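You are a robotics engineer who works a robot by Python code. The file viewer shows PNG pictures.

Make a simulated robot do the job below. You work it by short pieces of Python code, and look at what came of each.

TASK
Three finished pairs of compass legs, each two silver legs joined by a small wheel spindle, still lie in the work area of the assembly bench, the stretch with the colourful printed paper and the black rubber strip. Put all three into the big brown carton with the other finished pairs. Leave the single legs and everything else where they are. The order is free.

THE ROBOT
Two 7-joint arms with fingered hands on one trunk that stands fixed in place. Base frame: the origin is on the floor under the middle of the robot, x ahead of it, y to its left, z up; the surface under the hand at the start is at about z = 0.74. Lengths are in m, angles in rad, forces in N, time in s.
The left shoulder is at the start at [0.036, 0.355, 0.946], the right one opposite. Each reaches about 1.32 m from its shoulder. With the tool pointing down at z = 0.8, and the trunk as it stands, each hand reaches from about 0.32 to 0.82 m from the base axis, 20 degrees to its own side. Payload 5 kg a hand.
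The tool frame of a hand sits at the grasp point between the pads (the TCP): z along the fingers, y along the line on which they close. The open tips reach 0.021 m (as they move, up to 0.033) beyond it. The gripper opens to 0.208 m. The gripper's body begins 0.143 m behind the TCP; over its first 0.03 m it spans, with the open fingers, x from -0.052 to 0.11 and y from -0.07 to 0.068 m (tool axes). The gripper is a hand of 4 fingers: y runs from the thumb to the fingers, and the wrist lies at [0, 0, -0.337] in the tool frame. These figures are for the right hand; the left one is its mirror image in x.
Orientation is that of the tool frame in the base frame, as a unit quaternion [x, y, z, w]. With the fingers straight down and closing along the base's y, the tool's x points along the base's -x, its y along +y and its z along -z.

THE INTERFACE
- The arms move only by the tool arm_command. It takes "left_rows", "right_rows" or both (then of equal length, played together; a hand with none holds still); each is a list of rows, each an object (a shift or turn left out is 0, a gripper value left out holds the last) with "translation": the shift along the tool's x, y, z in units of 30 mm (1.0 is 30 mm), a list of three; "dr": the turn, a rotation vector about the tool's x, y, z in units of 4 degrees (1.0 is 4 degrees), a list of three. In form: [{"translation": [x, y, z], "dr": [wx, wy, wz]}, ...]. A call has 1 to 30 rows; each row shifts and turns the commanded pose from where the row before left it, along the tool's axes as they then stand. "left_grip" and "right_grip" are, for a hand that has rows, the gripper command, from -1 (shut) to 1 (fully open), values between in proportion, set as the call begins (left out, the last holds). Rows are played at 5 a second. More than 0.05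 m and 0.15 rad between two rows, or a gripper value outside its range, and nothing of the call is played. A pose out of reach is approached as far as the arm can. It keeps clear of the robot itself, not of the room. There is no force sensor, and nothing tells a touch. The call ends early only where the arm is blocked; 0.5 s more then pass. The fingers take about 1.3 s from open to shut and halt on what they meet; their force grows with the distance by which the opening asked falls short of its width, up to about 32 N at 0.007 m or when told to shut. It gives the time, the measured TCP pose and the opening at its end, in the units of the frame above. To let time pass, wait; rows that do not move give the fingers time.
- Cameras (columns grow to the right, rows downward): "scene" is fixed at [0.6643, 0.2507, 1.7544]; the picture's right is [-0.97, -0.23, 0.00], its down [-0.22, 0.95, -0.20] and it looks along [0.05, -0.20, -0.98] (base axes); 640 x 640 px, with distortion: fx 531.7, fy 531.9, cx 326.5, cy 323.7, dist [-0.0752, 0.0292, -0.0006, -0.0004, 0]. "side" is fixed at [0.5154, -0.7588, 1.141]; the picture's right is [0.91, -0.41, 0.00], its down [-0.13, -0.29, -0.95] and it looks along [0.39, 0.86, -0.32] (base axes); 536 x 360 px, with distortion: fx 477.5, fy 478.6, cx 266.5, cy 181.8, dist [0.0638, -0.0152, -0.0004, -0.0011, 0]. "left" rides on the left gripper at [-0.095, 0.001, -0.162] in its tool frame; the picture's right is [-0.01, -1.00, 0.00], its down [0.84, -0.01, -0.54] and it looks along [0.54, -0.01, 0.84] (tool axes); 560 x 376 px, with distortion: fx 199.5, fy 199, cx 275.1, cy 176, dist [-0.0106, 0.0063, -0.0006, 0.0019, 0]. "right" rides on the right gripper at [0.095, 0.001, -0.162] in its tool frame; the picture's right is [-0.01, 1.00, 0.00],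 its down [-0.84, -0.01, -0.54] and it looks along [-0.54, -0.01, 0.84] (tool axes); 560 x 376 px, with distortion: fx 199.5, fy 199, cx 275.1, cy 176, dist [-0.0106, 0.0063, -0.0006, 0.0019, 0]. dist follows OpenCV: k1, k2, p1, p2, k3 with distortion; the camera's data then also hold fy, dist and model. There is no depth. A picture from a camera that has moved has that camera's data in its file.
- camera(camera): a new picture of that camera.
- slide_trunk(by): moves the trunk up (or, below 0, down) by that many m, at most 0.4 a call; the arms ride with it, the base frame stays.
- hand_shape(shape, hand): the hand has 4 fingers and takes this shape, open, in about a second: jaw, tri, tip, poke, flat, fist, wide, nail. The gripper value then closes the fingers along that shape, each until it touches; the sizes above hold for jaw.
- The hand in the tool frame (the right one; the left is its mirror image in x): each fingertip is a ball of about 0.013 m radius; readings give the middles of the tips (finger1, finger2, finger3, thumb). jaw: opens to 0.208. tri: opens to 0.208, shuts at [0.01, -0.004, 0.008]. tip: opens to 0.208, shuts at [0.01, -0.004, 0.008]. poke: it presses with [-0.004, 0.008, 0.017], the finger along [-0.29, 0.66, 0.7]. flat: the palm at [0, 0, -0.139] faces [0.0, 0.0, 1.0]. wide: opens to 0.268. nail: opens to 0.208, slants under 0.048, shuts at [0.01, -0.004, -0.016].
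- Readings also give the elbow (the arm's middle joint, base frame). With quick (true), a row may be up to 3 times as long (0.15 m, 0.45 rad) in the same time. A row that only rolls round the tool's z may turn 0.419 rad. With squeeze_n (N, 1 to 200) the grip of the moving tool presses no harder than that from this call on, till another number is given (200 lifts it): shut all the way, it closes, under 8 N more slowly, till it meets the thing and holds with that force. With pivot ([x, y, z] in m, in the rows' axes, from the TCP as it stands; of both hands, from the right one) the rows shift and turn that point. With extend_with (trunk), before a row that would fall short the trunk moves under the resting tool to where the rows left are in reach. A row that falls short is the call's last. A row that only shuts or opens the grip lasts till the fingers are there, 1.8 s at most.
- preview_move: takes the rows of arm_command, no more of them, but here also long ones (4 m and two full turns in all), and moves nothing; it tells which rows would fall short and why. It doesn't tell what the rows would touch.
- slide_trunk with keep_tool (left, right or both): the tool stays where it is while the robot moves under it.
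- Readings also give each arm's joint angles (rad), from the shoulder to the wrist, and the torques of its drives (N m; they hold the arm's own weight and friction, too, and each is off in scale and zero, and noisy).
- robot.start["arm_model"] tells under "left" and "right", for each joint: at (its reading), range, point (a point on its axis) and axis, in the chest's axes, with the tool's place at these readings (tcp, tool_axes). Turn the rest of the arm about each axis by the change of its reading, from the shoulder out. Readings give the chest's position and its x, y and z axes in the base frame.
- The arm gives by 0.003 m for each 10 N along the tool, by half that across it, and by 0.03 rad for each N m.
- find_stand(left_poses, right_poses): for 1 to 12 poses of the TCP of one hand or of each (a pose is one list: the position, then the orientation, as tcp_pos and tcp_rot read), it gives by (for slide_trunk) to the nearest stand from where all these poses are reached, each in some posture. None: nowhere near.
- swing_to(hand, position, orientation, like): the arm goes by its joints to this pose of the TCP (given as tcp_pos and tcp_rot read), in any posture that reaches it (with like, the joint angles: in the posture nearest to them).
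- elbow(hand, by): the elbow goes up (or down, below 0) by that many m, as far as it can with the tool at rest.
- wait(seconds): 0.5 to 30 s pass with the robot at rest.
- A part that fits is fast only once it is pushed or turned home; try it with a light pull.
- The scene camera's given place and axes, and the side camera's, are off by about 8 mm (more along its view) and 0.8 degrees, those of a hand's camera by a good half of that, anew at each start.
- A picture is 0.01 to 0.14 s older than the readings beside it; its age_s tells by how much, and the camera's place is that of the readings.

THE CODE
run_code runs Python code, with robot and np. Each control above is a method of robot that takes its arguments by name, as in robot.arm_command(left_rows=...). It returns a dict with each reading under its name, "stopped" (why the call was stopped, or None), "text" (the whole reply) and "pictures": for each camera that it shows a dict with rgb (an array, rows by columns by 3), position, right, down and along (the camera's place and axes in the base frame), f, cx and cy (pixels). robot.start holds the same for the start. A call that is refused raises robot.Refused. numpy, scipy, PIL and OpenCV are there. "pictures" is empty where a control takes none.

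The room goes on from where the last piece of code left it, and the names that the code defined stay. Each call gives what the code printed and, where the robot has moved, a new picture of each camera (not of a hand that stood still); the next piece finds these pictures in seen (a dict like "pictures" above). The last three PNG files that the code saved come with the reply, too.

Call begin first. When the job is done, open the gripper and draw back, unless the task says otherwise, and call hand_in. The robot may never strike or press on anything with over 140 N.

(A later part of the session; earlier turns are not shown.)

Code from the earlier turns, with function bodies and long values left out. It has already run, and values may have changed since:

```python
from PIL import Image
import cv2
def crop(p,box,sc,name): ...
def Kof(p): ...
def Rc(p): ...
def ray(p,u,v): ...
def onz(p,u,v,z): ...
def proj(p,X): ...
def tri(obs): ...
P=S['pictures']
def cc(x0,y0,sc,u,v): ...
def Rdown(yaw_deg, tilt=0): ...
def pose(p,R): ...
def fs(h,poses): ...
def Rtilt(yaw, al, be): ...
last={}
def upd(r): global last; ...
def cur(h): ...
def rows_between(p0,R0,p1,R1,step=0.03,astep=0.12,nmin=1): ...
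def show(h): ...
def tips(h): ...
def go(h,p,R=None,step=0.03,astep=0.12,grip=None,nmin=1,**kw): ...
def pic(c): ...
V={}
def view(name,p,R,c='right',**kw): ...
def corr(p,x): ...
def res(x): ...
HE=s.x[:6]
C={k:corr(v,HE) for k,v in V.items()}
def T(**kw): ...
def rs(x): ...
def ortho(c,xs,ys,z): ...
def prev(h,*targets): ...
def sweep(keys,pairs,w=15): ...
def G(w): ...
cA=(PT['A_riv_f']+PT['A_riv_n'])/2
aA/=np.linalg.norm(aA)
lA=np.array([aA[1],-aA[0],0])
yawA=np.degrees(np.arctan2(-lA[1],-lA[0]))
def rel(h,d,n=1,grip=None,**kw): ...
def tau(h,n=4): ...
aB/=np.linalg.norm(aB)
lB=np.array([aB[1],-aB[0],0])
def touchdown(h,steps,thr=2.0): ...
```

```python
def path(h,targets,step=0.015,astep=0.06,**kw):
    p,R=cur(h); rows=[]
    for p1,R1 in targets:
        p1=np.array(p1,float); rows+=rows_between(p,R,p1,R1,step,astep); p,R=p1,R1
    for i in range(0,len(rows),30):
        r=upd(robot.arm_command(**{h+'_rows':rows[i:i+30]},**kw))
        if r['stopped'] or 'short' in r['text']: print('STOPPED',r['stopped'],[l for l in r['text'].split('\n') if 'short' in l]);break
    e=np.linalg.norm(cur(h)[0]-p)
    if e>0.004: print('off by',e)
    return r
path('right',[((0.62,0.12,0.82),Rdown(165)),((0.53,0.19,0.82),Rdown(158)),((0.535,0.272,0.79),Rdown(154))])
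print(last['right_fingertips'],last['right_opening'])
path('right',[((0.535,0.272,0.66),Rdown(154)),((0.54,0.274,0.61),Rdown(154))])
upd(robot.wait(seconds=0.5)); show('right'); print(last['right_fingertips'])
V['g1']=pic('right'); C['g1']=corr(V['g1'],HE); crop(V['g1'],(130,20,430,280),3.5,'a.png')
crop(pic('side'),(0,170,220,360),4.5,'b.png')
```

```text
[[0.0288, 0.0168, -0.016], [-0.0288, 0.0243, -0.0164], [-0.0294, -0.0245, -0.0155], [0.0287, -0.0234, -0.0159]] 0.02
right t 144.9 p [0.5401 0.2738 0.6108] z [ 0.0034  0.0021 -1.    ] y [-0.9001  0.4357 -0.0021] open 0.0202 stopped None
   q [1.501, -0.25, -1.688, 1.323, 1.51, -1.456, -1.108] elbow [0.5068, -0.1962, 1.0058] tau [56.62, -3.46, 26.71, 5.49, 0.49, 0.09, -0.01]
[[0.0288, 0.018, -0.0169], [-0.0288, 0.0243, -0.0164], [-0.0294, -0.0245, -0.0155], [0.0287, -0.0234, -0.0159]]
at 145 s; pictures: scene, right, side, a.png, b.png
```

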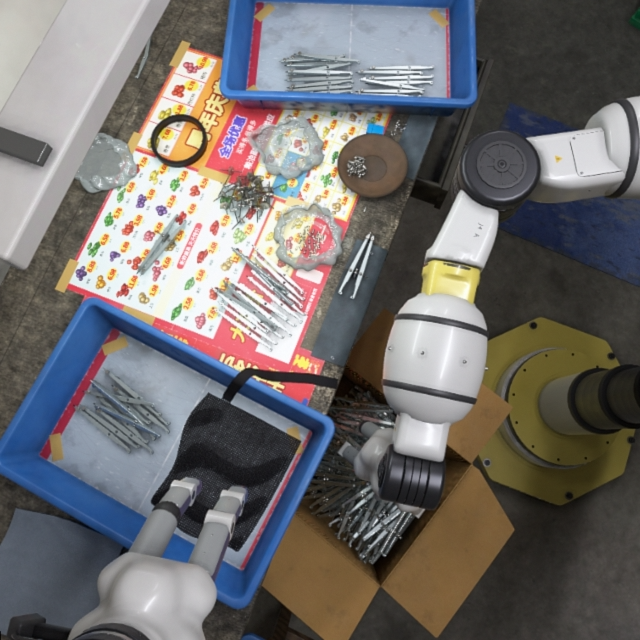

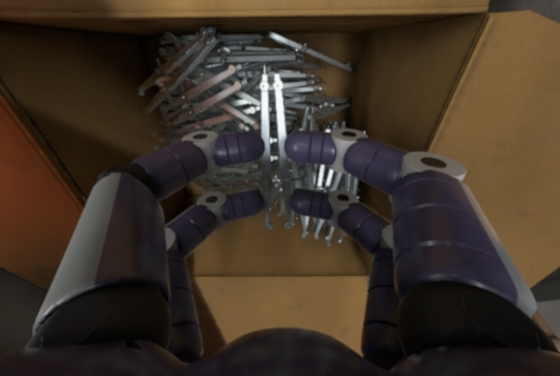

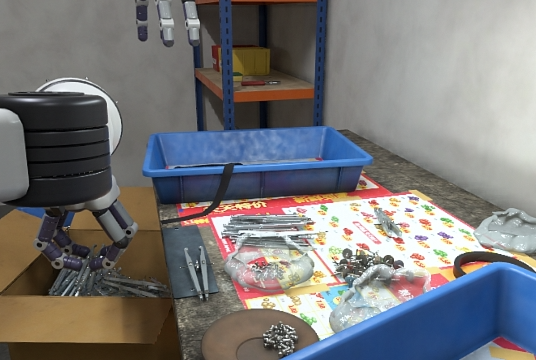

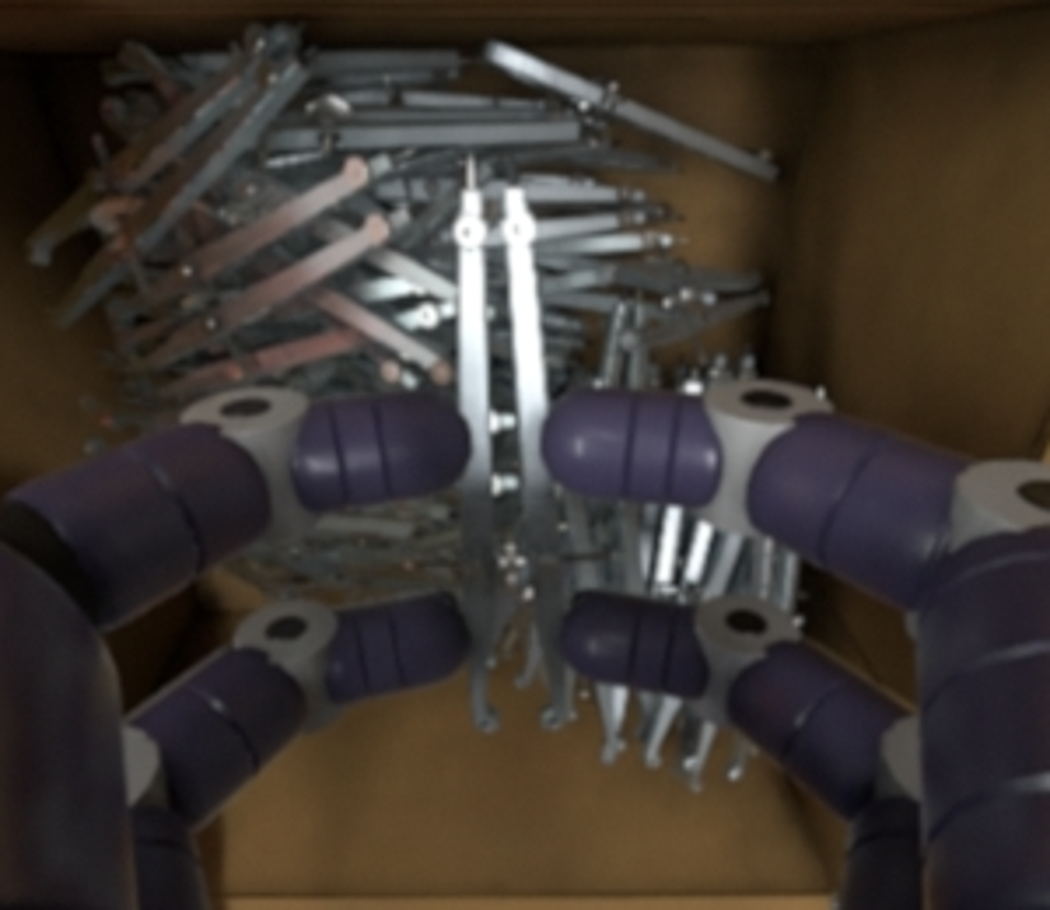

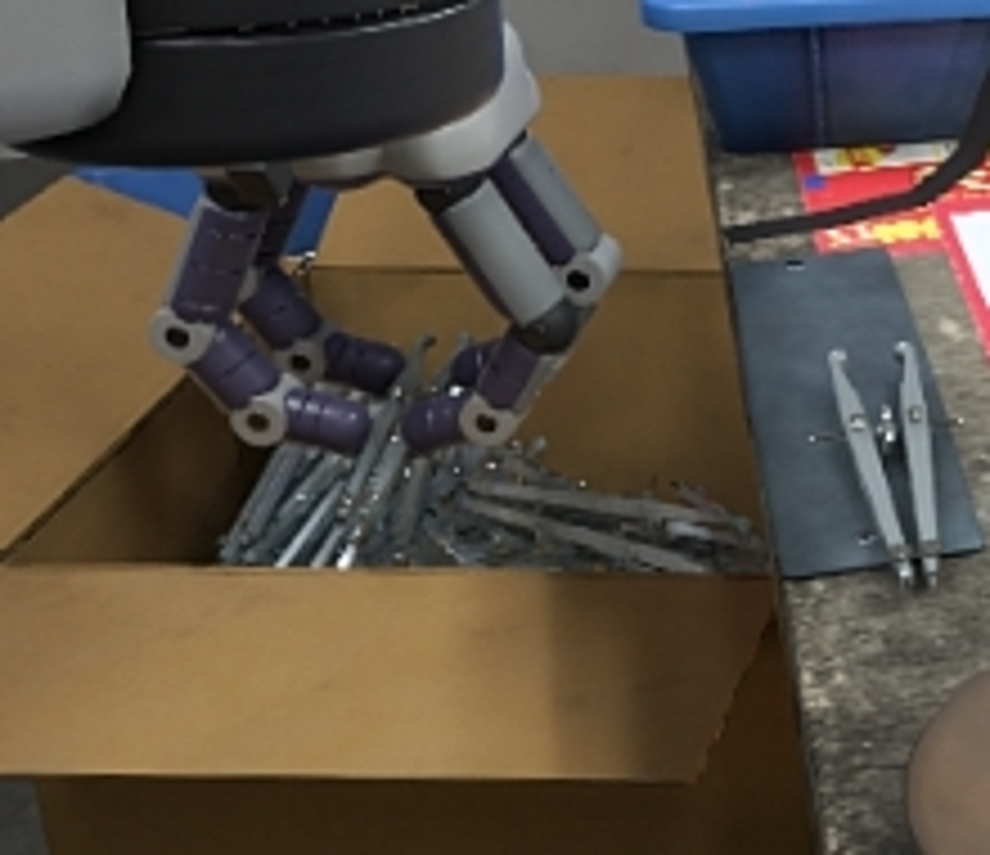

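```python
def lower_watch(h,steps,box=(255,70,300,140)):
    ref=pic(h)['rgb'].astype(float)
    base=[]
    for dz in steps:
        f0=np.array(last[h+'_fingertips'])
        rel(h,(0,0,-dz),2); tq=tau(h,3); f1=np.array(last[h+'_fingertips']); s=tq[0]+tq[2]
        print(cur(h)[0],tq[:4],round(s,1),'dtips',np.abs(f1-f0).max(1),last[h+'_opening'])
        if base and (s<np.mean(base[-2:])-2.2 or np.abs(f1-f0).max()>0.0018): print('touch?');return
        base.append(s)
lower_watch('right',(0.015,0.01,0.008,0.006,0.005))
V['g2']=pic('right'); C['g2']=corr(V['g2'],HE); crop(V['g2'],(130,20,430,280),3.5,'a.png')
crop(pic('side'),(0,170,220,360),4.5,'b.png')
```

```text
[0.5403 0.2745 0.5951] [55.17   -4.9633 28.8767  6.1567] 84.0 dtips [0.     0.     0.     0.0009] 0.0205
[0.5404 0.2743 0.5838] [55.0933 -5.4233 29.3867  6.17  ] 84.5 dtips [0.001 0.    0.    0.   ] 0.0205
[0.5393 0.2744 0.5771] [55.5567 -5.98   28.3933  6.5033] 84.0 dtips [0. 0. 0. 0.] 0.0205
[0.5398 0.2746 0.5713] [55.39   -5.0267 28.4267  6.3267] 83.8 dtips [0.0008 0.     0.     0.0017] 0.0202
[0.5403 0.2733 0.5659] [54.6333 -6.17   28.0333  6.9733] 82.7 dtips [0. 0. 0. 0.] 0.0202
at 157 s; pictures: scene, right, side, a.png, b.png
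```

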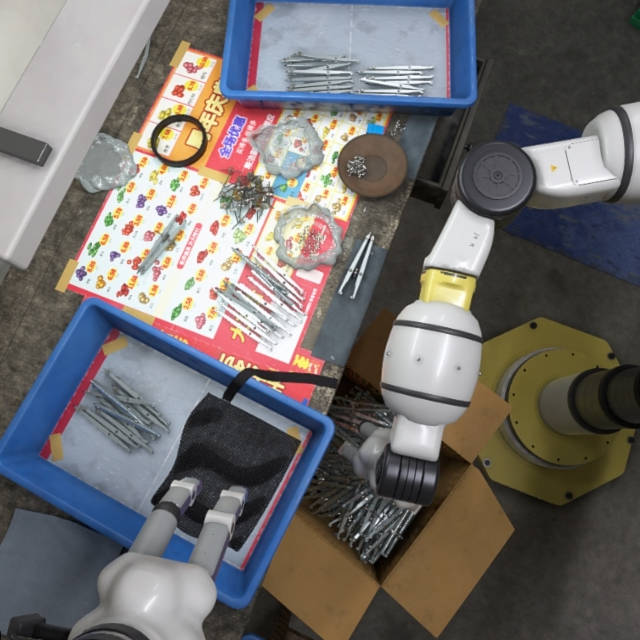

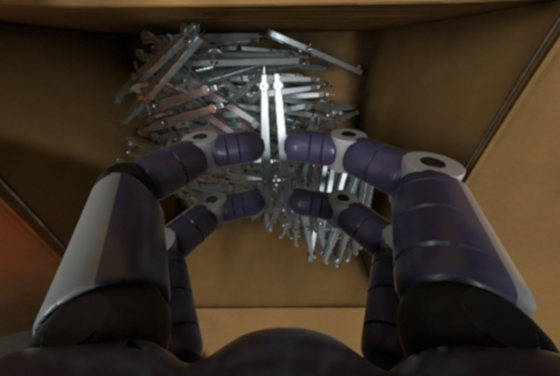

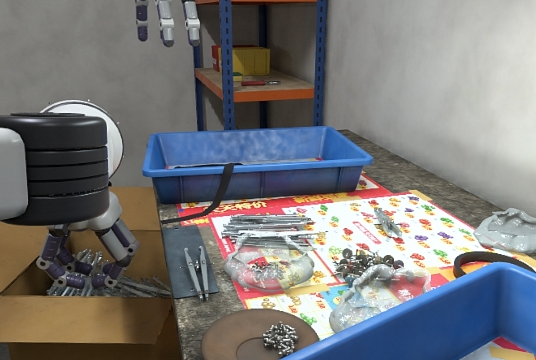

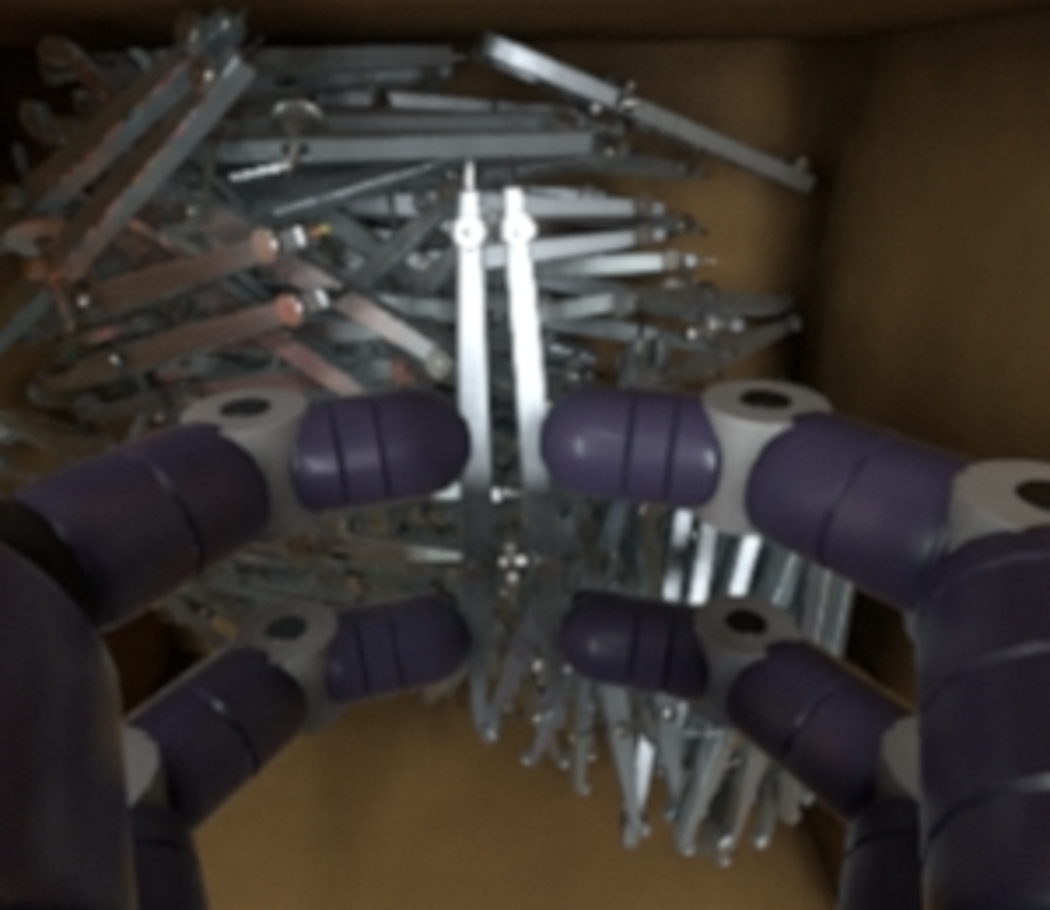

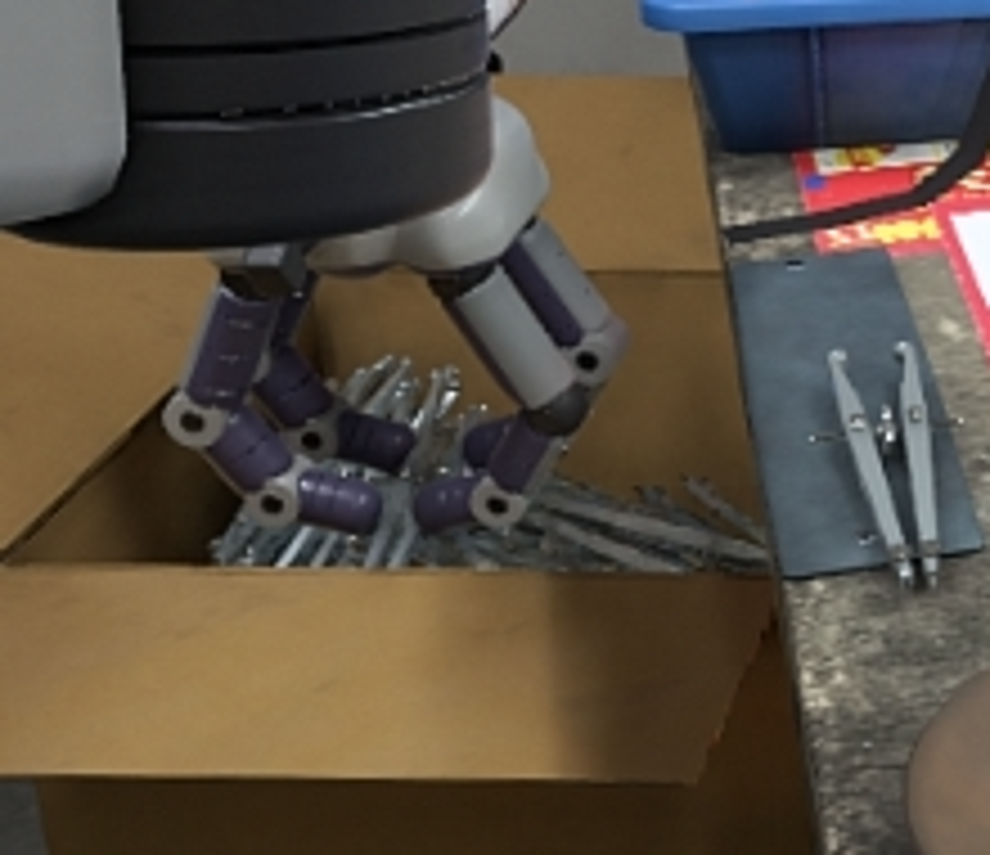

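```python
def sbs(ps,box,sc,name):
    ims=[Image.fromarray(p['rgb']).crop(box) for p in ps]
    ims=[i.resize((int(i.width*sc),int(i.height*sc)),Image.BICUBIC) for i in ims]
    W=Image.new('RGB',(ims[0].width,ims[0].height*len(ims)))
    for k,i in enumerate(ims):W.paste(i,(0,k*ims[0].height))
    W.save(name)
sbs([P['side'],seen['side']],(30,235,180,305),7,'a.png')
sbs([P['scene'],seen['scene']],(300,370,420,450),6,'b.png')
xs2=np.arange(0.42,0.72,0.0005);ys2=np.arange(0.10,0.32,0.0005)
Image.fromarray(np.vstack([ortho(C[k],xs2,ys2,0.55) for k in ('d2','g1','g2')])).save('c.png')
```

```text
at 157 s; pictures: a.png, b.png, c.png
```

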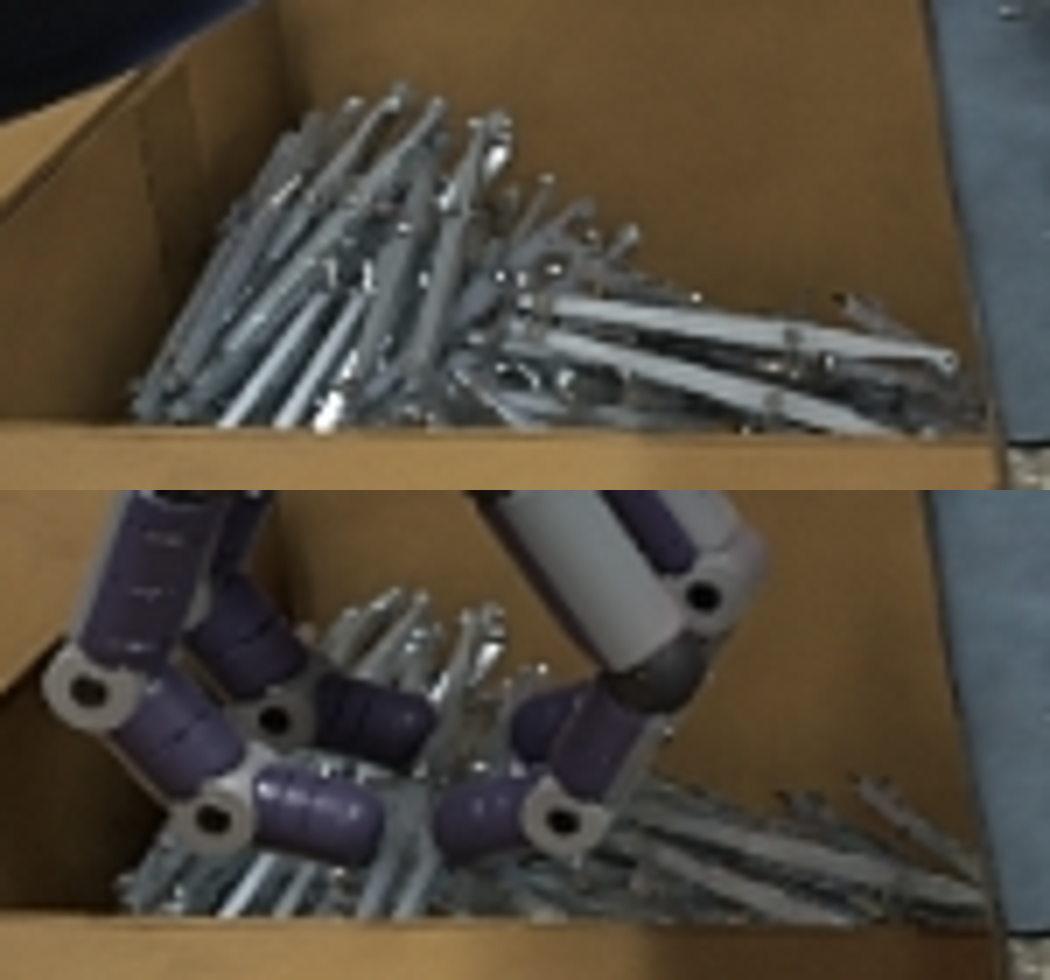

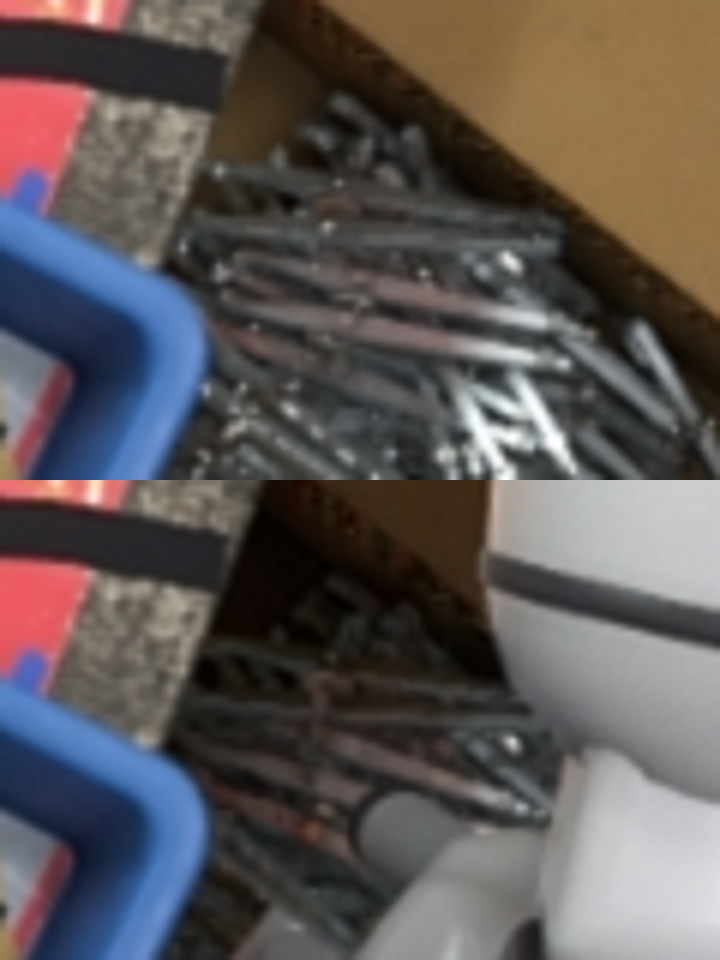

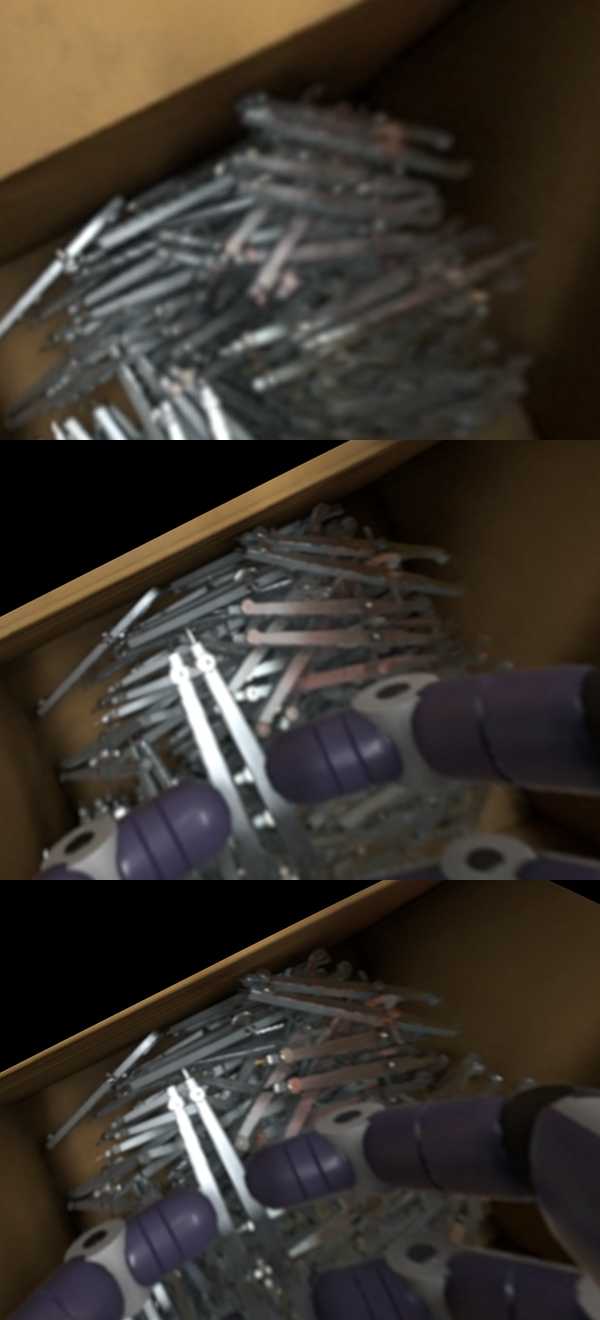

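```python
rel('right',(0,0,0.002),1)
r=upd(robot.arm_command(right_rows=[{}]*6,right_grip=G(0.042))); upd(robot.wait(seconds=1)); print(last['right_opening'])
V['g3']=pic('right'); crop(V['g3'],(130,20,430,280),3.5,'a.png')
rel('right',(0,0,0.03),5)
path('right',[((0.535,0.272,0.66),Rdown(154))]); upd(robot.wait(seconds=1))
V['g4']=pic('right'); C['g4']=corr(V['g4'],HE); crop(V['g4'],(130,20,430,280),3.5,'b.png')
sbs([P['side'],pic('side')],(30,235,180,305),7,'c.png')
```

```text
0.0425
at 165 s; pictures: scene, right, side, a.png, b.png, c.png
```

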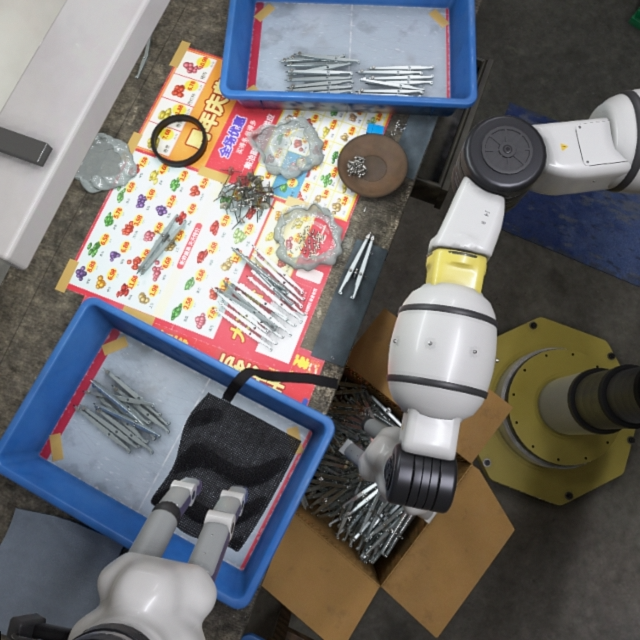

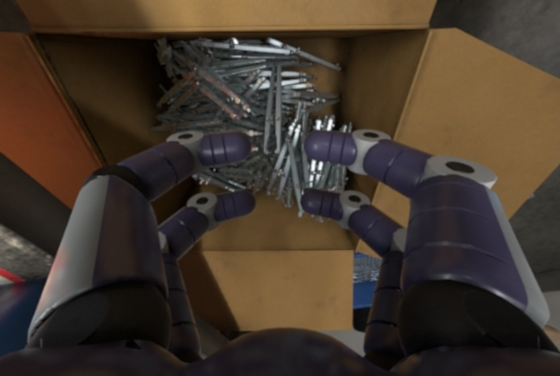

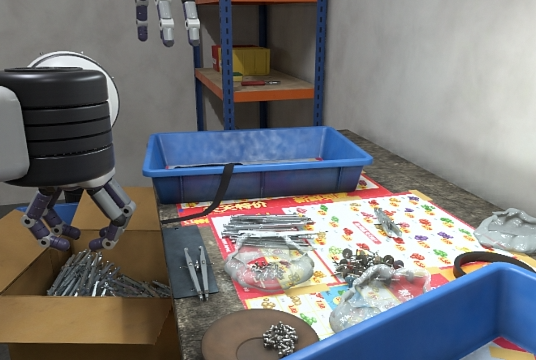

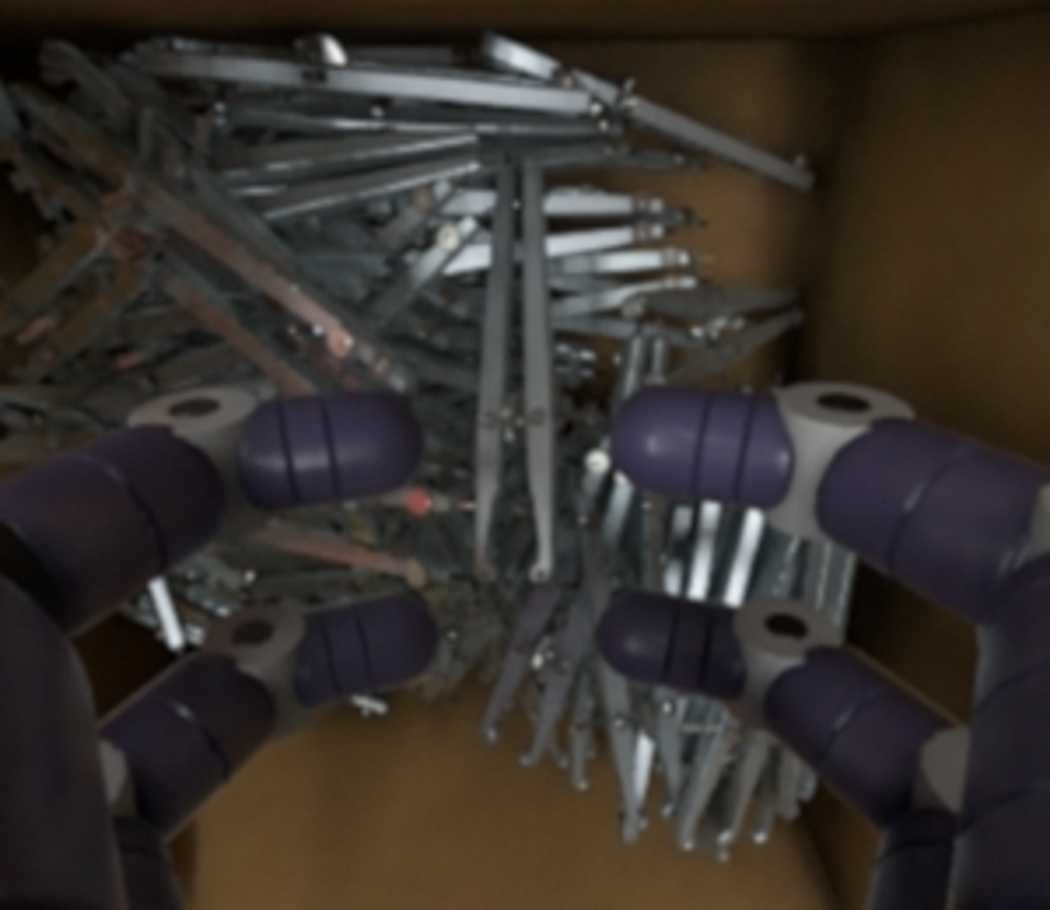

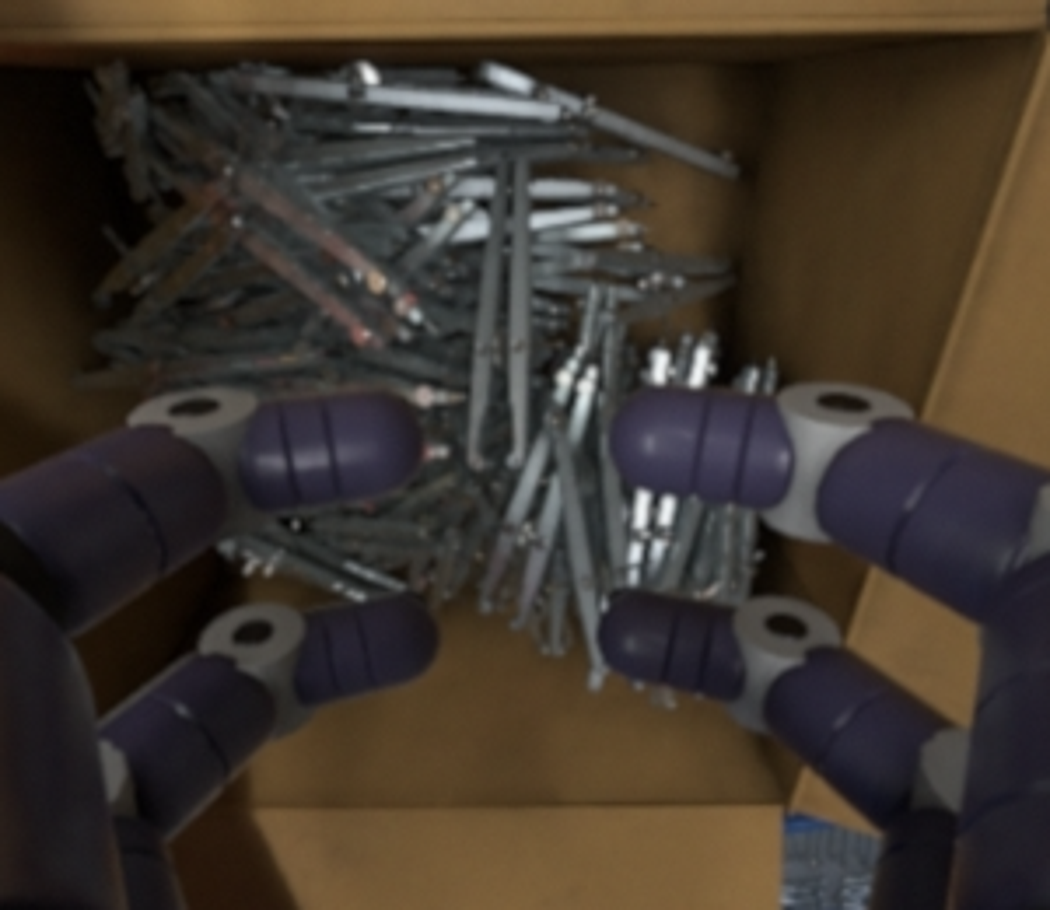

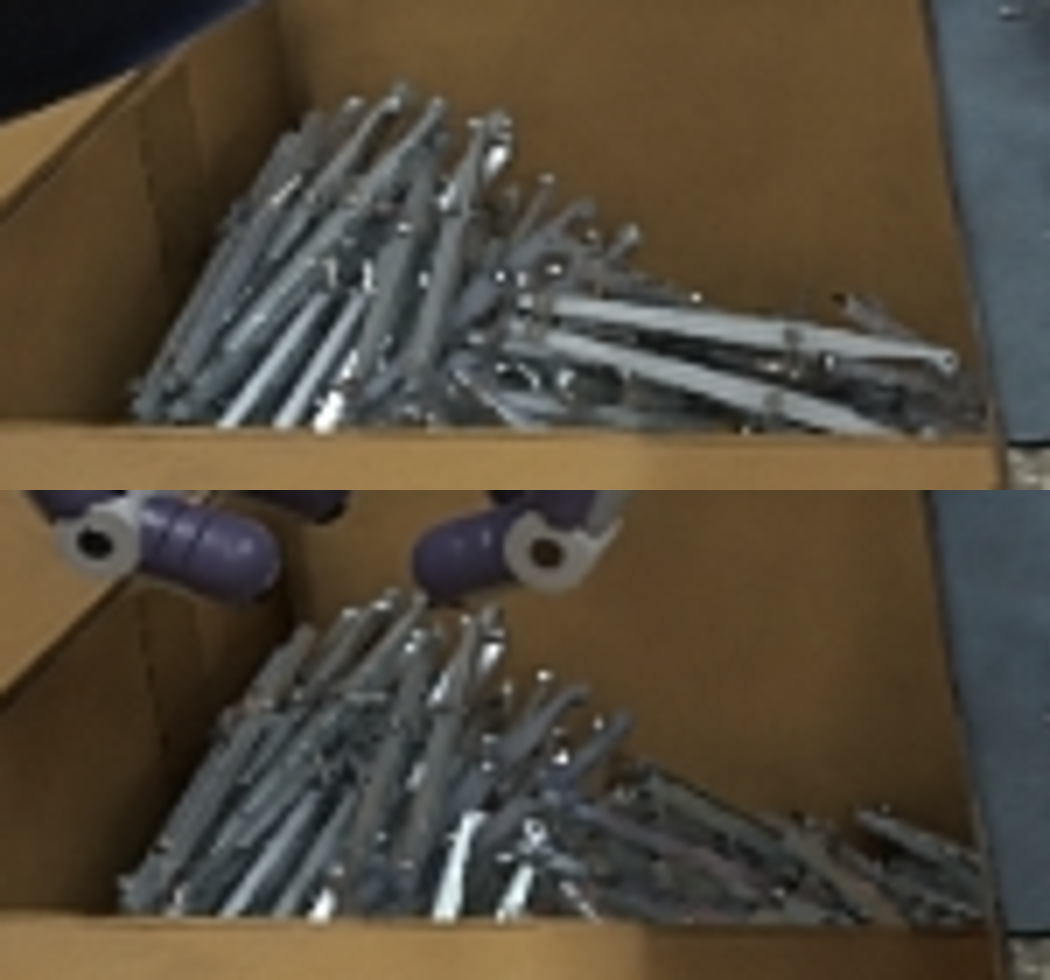

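```python
path('right',[((0.535,0.272,0.80),Rdown(154)),((0.54,0.17,0.85),Rdown(160)),((0.69,-0.02,0.85),Rdown(171.6)),((0.692,-0.04,0.81),Rdown(171.6))],step=0.025)
upd(robot.wait(seconds=0.5)); show('right')
V['h1']=pic('right'); C['h1']=corr(V['h1'],HE)
def orthoAB(c,c0,a,z,half=(0.11,0.11),res=0.00025):
    l=np.array([a[1],-a[0],0]); us=np.arange(half[0],-half[0],-res); vs=np.arange(-half[1],half[1],res)
    U,W=np.meshgrid(us,vs); X=c0+U[...,None]*l+W[...,None]*a; X[...,2]=z
    uv=proj(c,X.reshape(-1,3)).astype(np.float32)
    im=cv2.remap(c['rgb'],uv[:,0].reshape(U.shape),uv[:,1].reshape(U.shape),cv2.INTER_CUBIC).copy()
    for k in range(-20,21):
        if abs(k*0.01)<half[0]:
            i=int((half[0]-k*0.01)/res); cv2.line(im,(i,0),(i,10 if k%5 else 25),(0,255,0),1)
        if abs(k*0.01)<half[1]:
            j=int((half[1]+k*0.01)/res); cv2.line(im,(0,j),(10 if k%5 else 25,j),(0,255,0),1)
    cv2.drawMarker(im,(int(half[0]/res),int(half[1]/res)),(255,0,0),cv2.MARKER_CROSS,20,1)
    return im
Image.fromarray(orthoAB(C['h1'],cA,aA,0.754)).save('a.png')
Image.fromarray(orthoAB(C['a2'],cA,aA,0.754)).save('b.png')
Image.fromarray(orthoAB(C['b2'],cA,aA,0.754)).save('c.png')
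```

```text
right t 171.0 p [ 0.6894 -0.0413  0.8119] z [-0.0028  0.0002 -1.    ] y [-0.9883  0.1523  0.0028] open 0.0425 stopped None
   q [1.674, 0.311, -1.475, 1.576, 1.655, -1.695, -1.716] elbow [0.5198, -0.4745, 1.0911] tau [63.75, 0.0, 29.73, 3.95, 0.19, 0.25, 0.19]
at 171 s; pictures: scene, right, side, a.png, b.png, c.png
```

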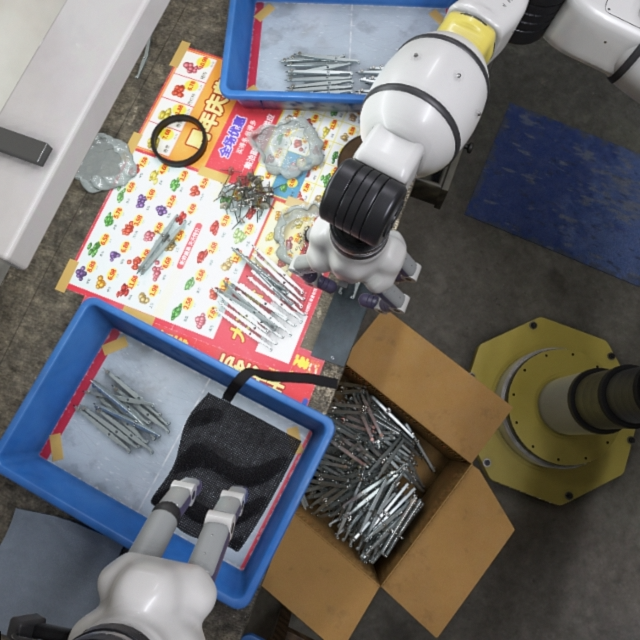

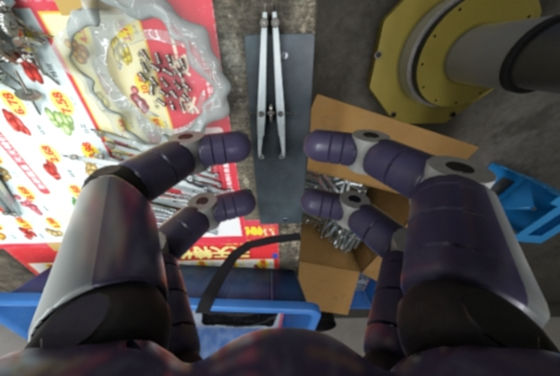

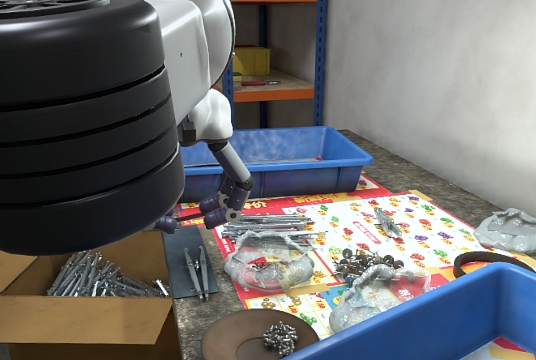

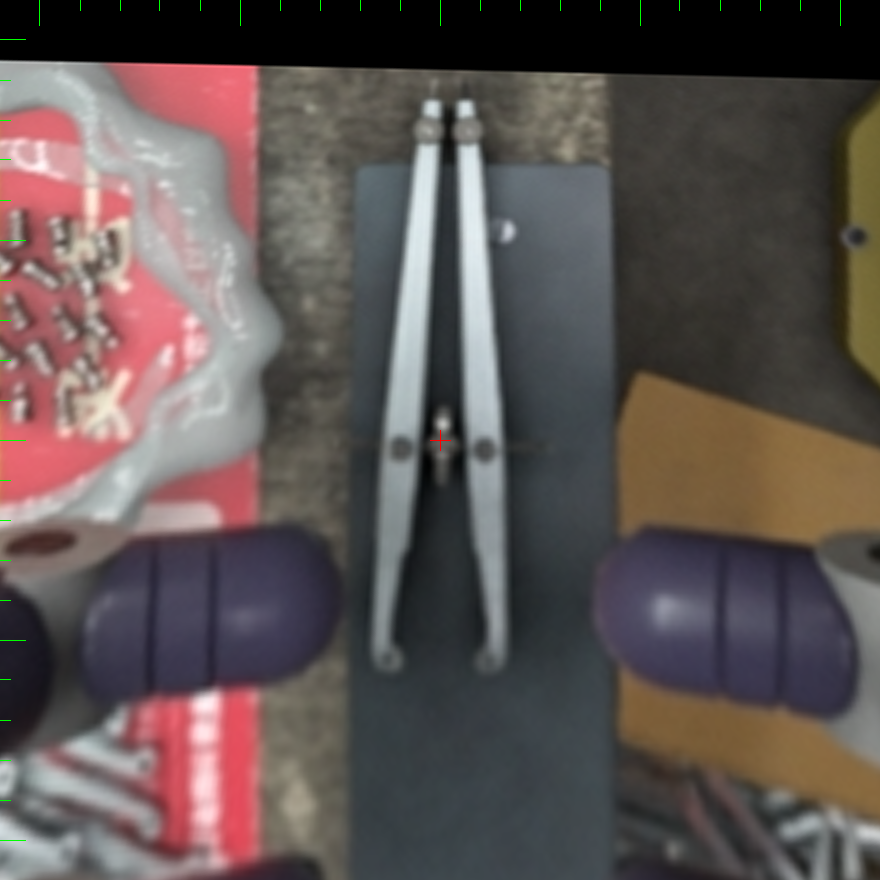

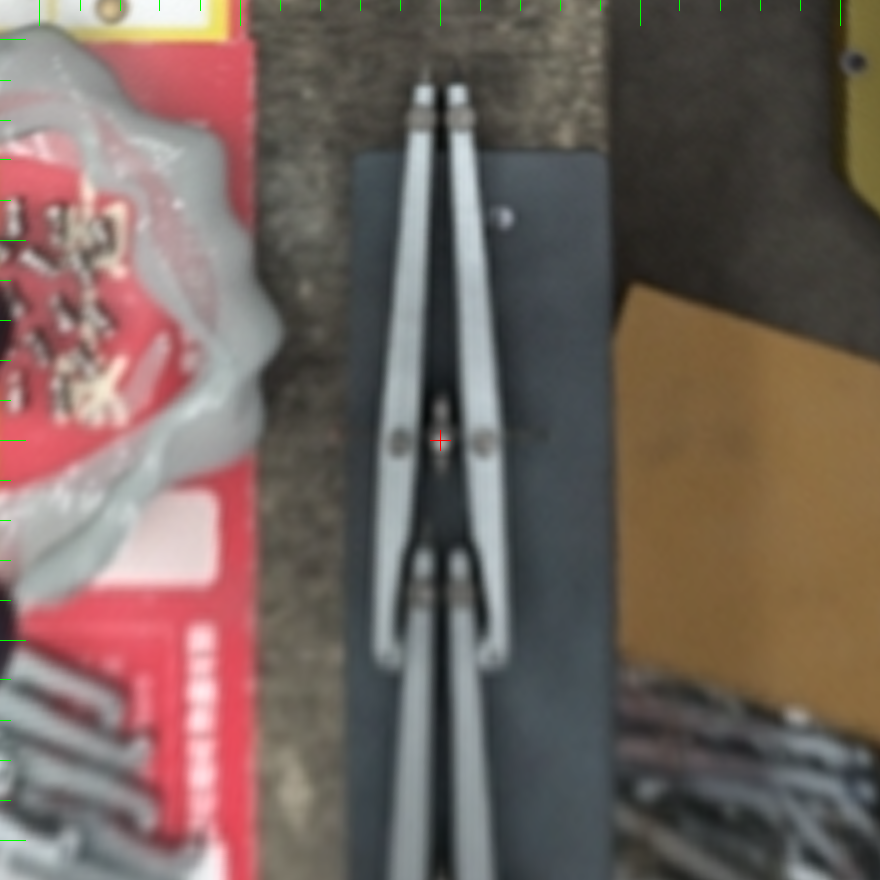

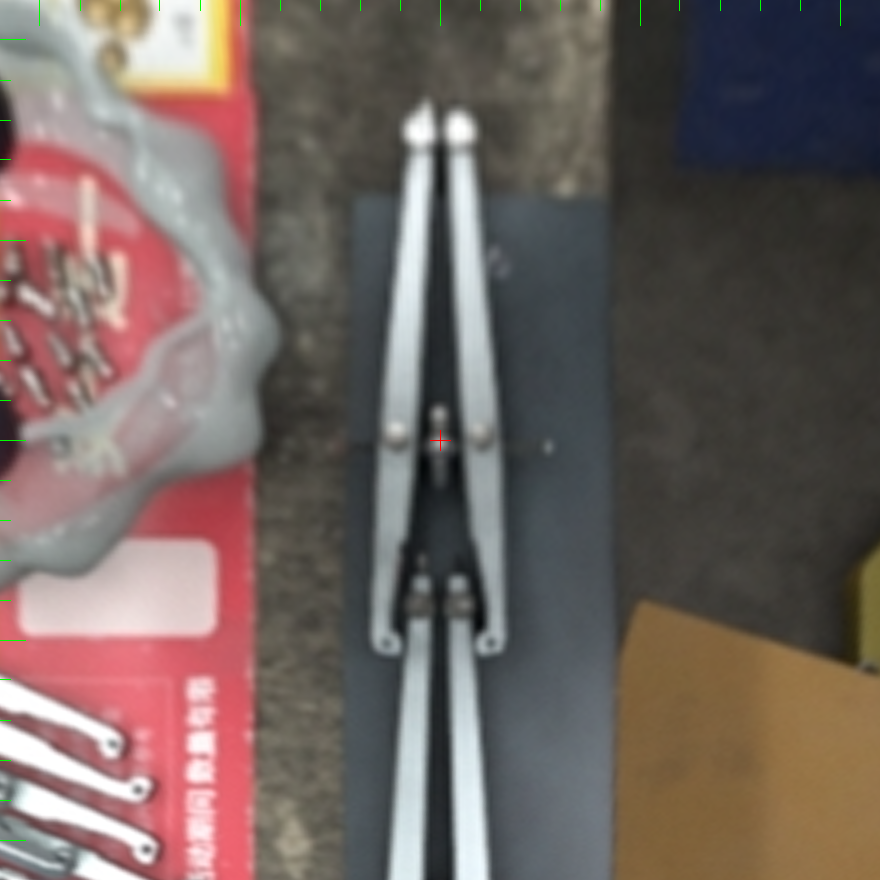

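```python
gD=cA+0.071*aA+0.0*lA; RD=Rdown(yawA)
r=upd(robot.arm_command(right_rows=[{}]*3,right_grip=G(0.046)))
go('right',(gD[0],gD[1],0.785),RD,step=0.015); upd(robot.wait(seconds=0.5))
go('right',(gD[0],gD[1],0.765),RD,step=0.01); upd(robot.wait(seconds=0.5)); show('right')
t=tips('right'); print('axial,lateral',np.c_[(t-cA)@aA,(t-cA)@lA,t[:,2]])
V['h2']=pic('right'); C['h2']=corr(V['h2'],HE); crop(V['h2'],(130,20,400,260),4,'a.png')
crop(pic('side'),(150,190,310,310),6,'b.png')
```

```text
right t 174.8 p [ 0.6992 -0.0113  0.7648] z [ 0.  0. -1.] y [-0.9896  0.1439  0.    ] open 0.0469 stopped None
   q [1.623, 0.255, -1.499, 1.527, 1.599, -1.655, -1.723] elbow [0.5254, -0.4498, 1.0642] tau [64.66, -2.37, 30.26, 2.81, 0.34, 0.28, 0.22]
axial,lateral [[ 0.0404 -0.0355  0.7808]
 [ 0.098  -0.0365  0.7808]
 [ 0.0988  0.0352  0.782 ]
 [ 0.0403  0.0351  0.7811]]
at 175 s; pictures: scene, right, side, a.png, b.png
```

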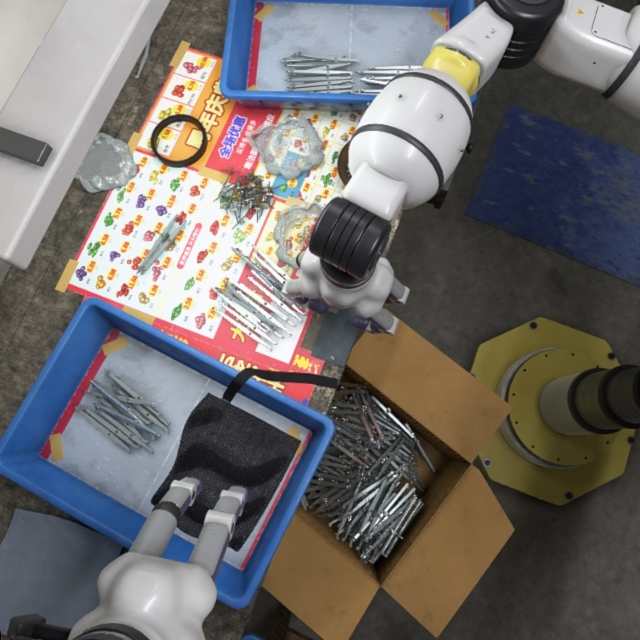

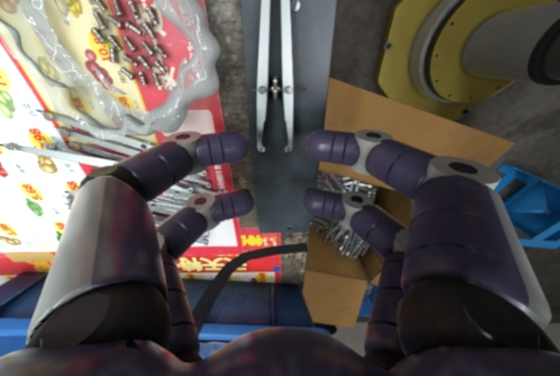

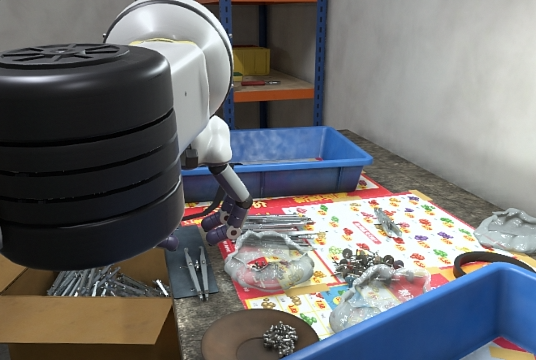

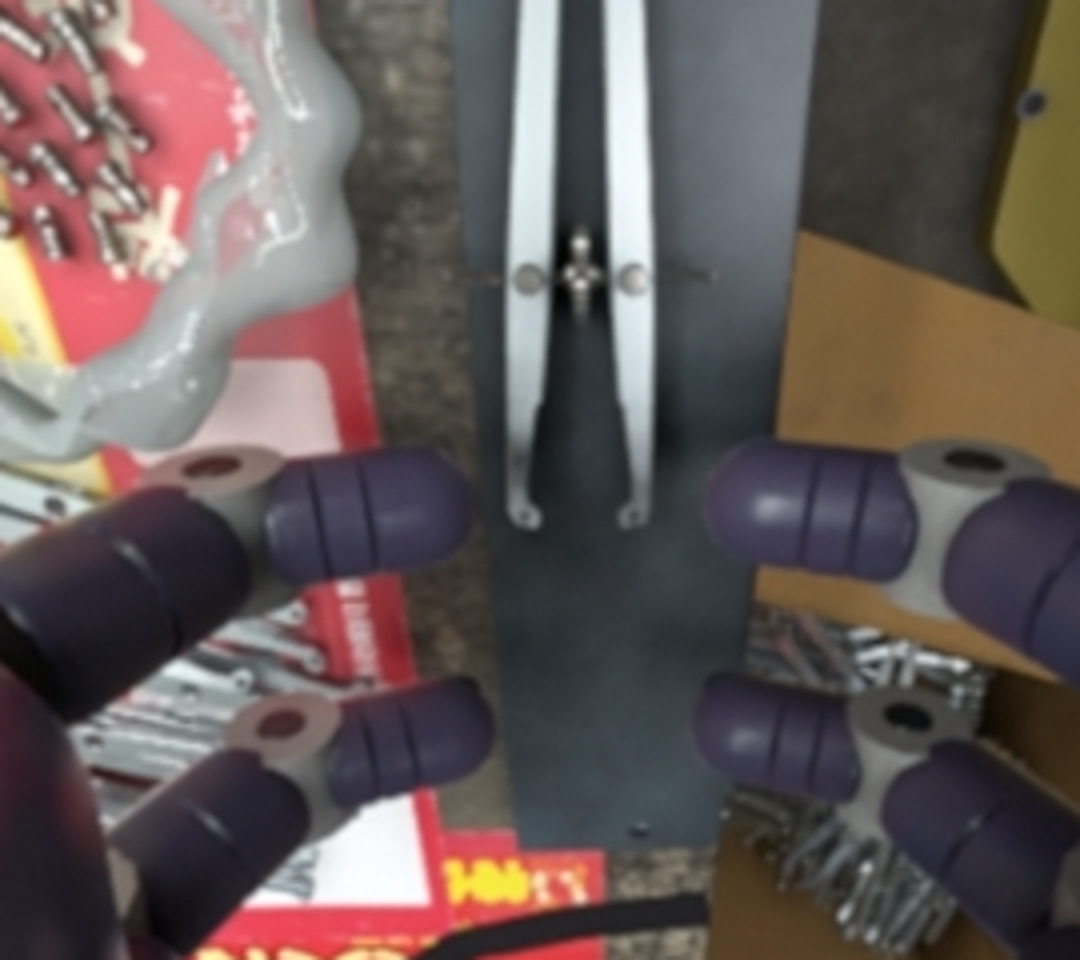

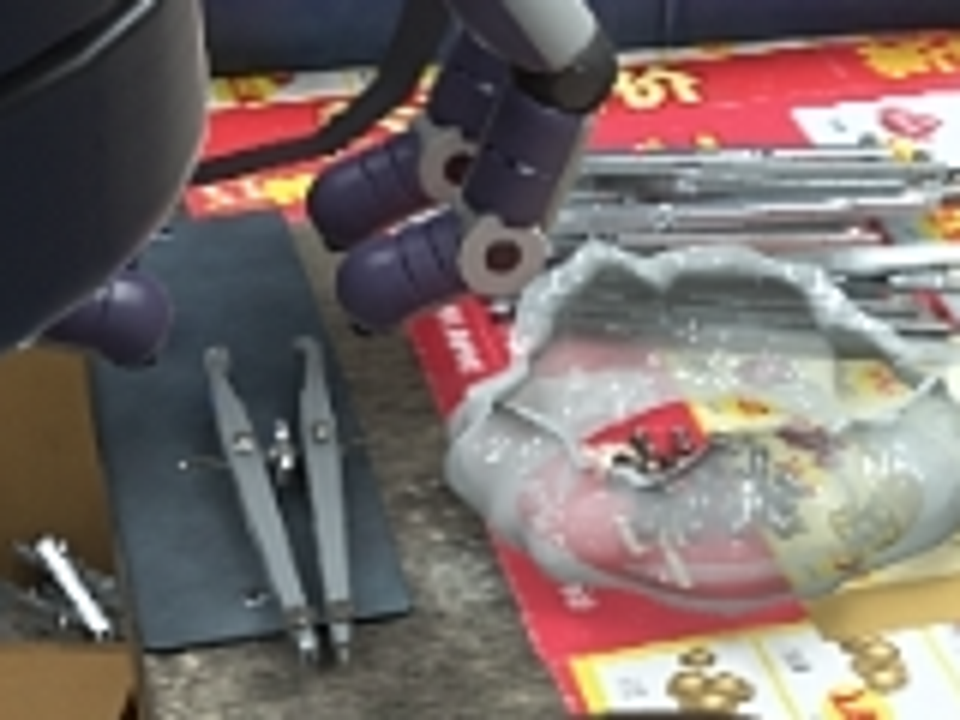

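```python
gD=cA+0.073*aA+0.0005*lA
go('right',(gD[0],gD[1],0.755),RD,step=0.005); upd(robot.wait(seconds=0.5)); print(cur('right')[0])
go('right',(gD[0],gD[1],0.7435),RD,step=0.004); print(tau('right',2)); show('right'); print(last['right_fingertips'])
r=upd(robot.arm_command(right_rows=[{}]*6,right_grip=-1,squeeze_n=5)); upd(robot.wait(seconds=1)); show('right'); print(last['right_fingertips'])
V['h3']=pic('right'); C['h3']=corr(V['h3'],HE); crop(V['h3'],(130,20,400,260),4,'a.png')
crop(pic('side'),(150,190,310,310),6,'b.png')
```

```text
[ 0.7004 -0.0069  0.7558]
[65.58  -0.635 29.445  4.37   0.295  0.145  0.195]
right t 178.3 p [ 0.7011 -0.0067  0.743 ] z [ 0.  0. -1.] y [-0.9886  0.1508  0.    ] open 0.0469 stopped None
   q [1.6, 0.25, -1.518, 1.52, 1.58, -1.628, -1.717] elbow [0.5273, -0.4463, 1.0531] tau [66.4, -0.26, 29.29, 3.76, 0.15, 0.14, 0.21]
[[0.0291, 0.0349, -0.016], [-0.0285, 0.0358, -0.016], [-0.0292, -0.0359, -0.0172], [0.0293, -0.0357, -0.0163]]
right t 181.6 p [ 0.7011 -0.0068  0.7431] z [ 0.  0. -1.] y [-0.9883  0.1523  0.    ] open 0.0261 stopped None
   q [1.6, 0.25, -1.518, 1.522, 1.578, -1.628, -1.717] elbow [0.5273, -0.4463, 1.0531] tau [63.69, -1.59, 30.73, 4.64, 0.18, 0.17, 0.24]
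[[0.0293, 0.0196, -0.0166], [-0.0289, 0.0092, -0.0152], [-0.0288, -0.011, -0.0149], [0.0286, -0.0334, -0.0153]]
at 182 s; pictures: scene, right, side, a.png, b.png
```

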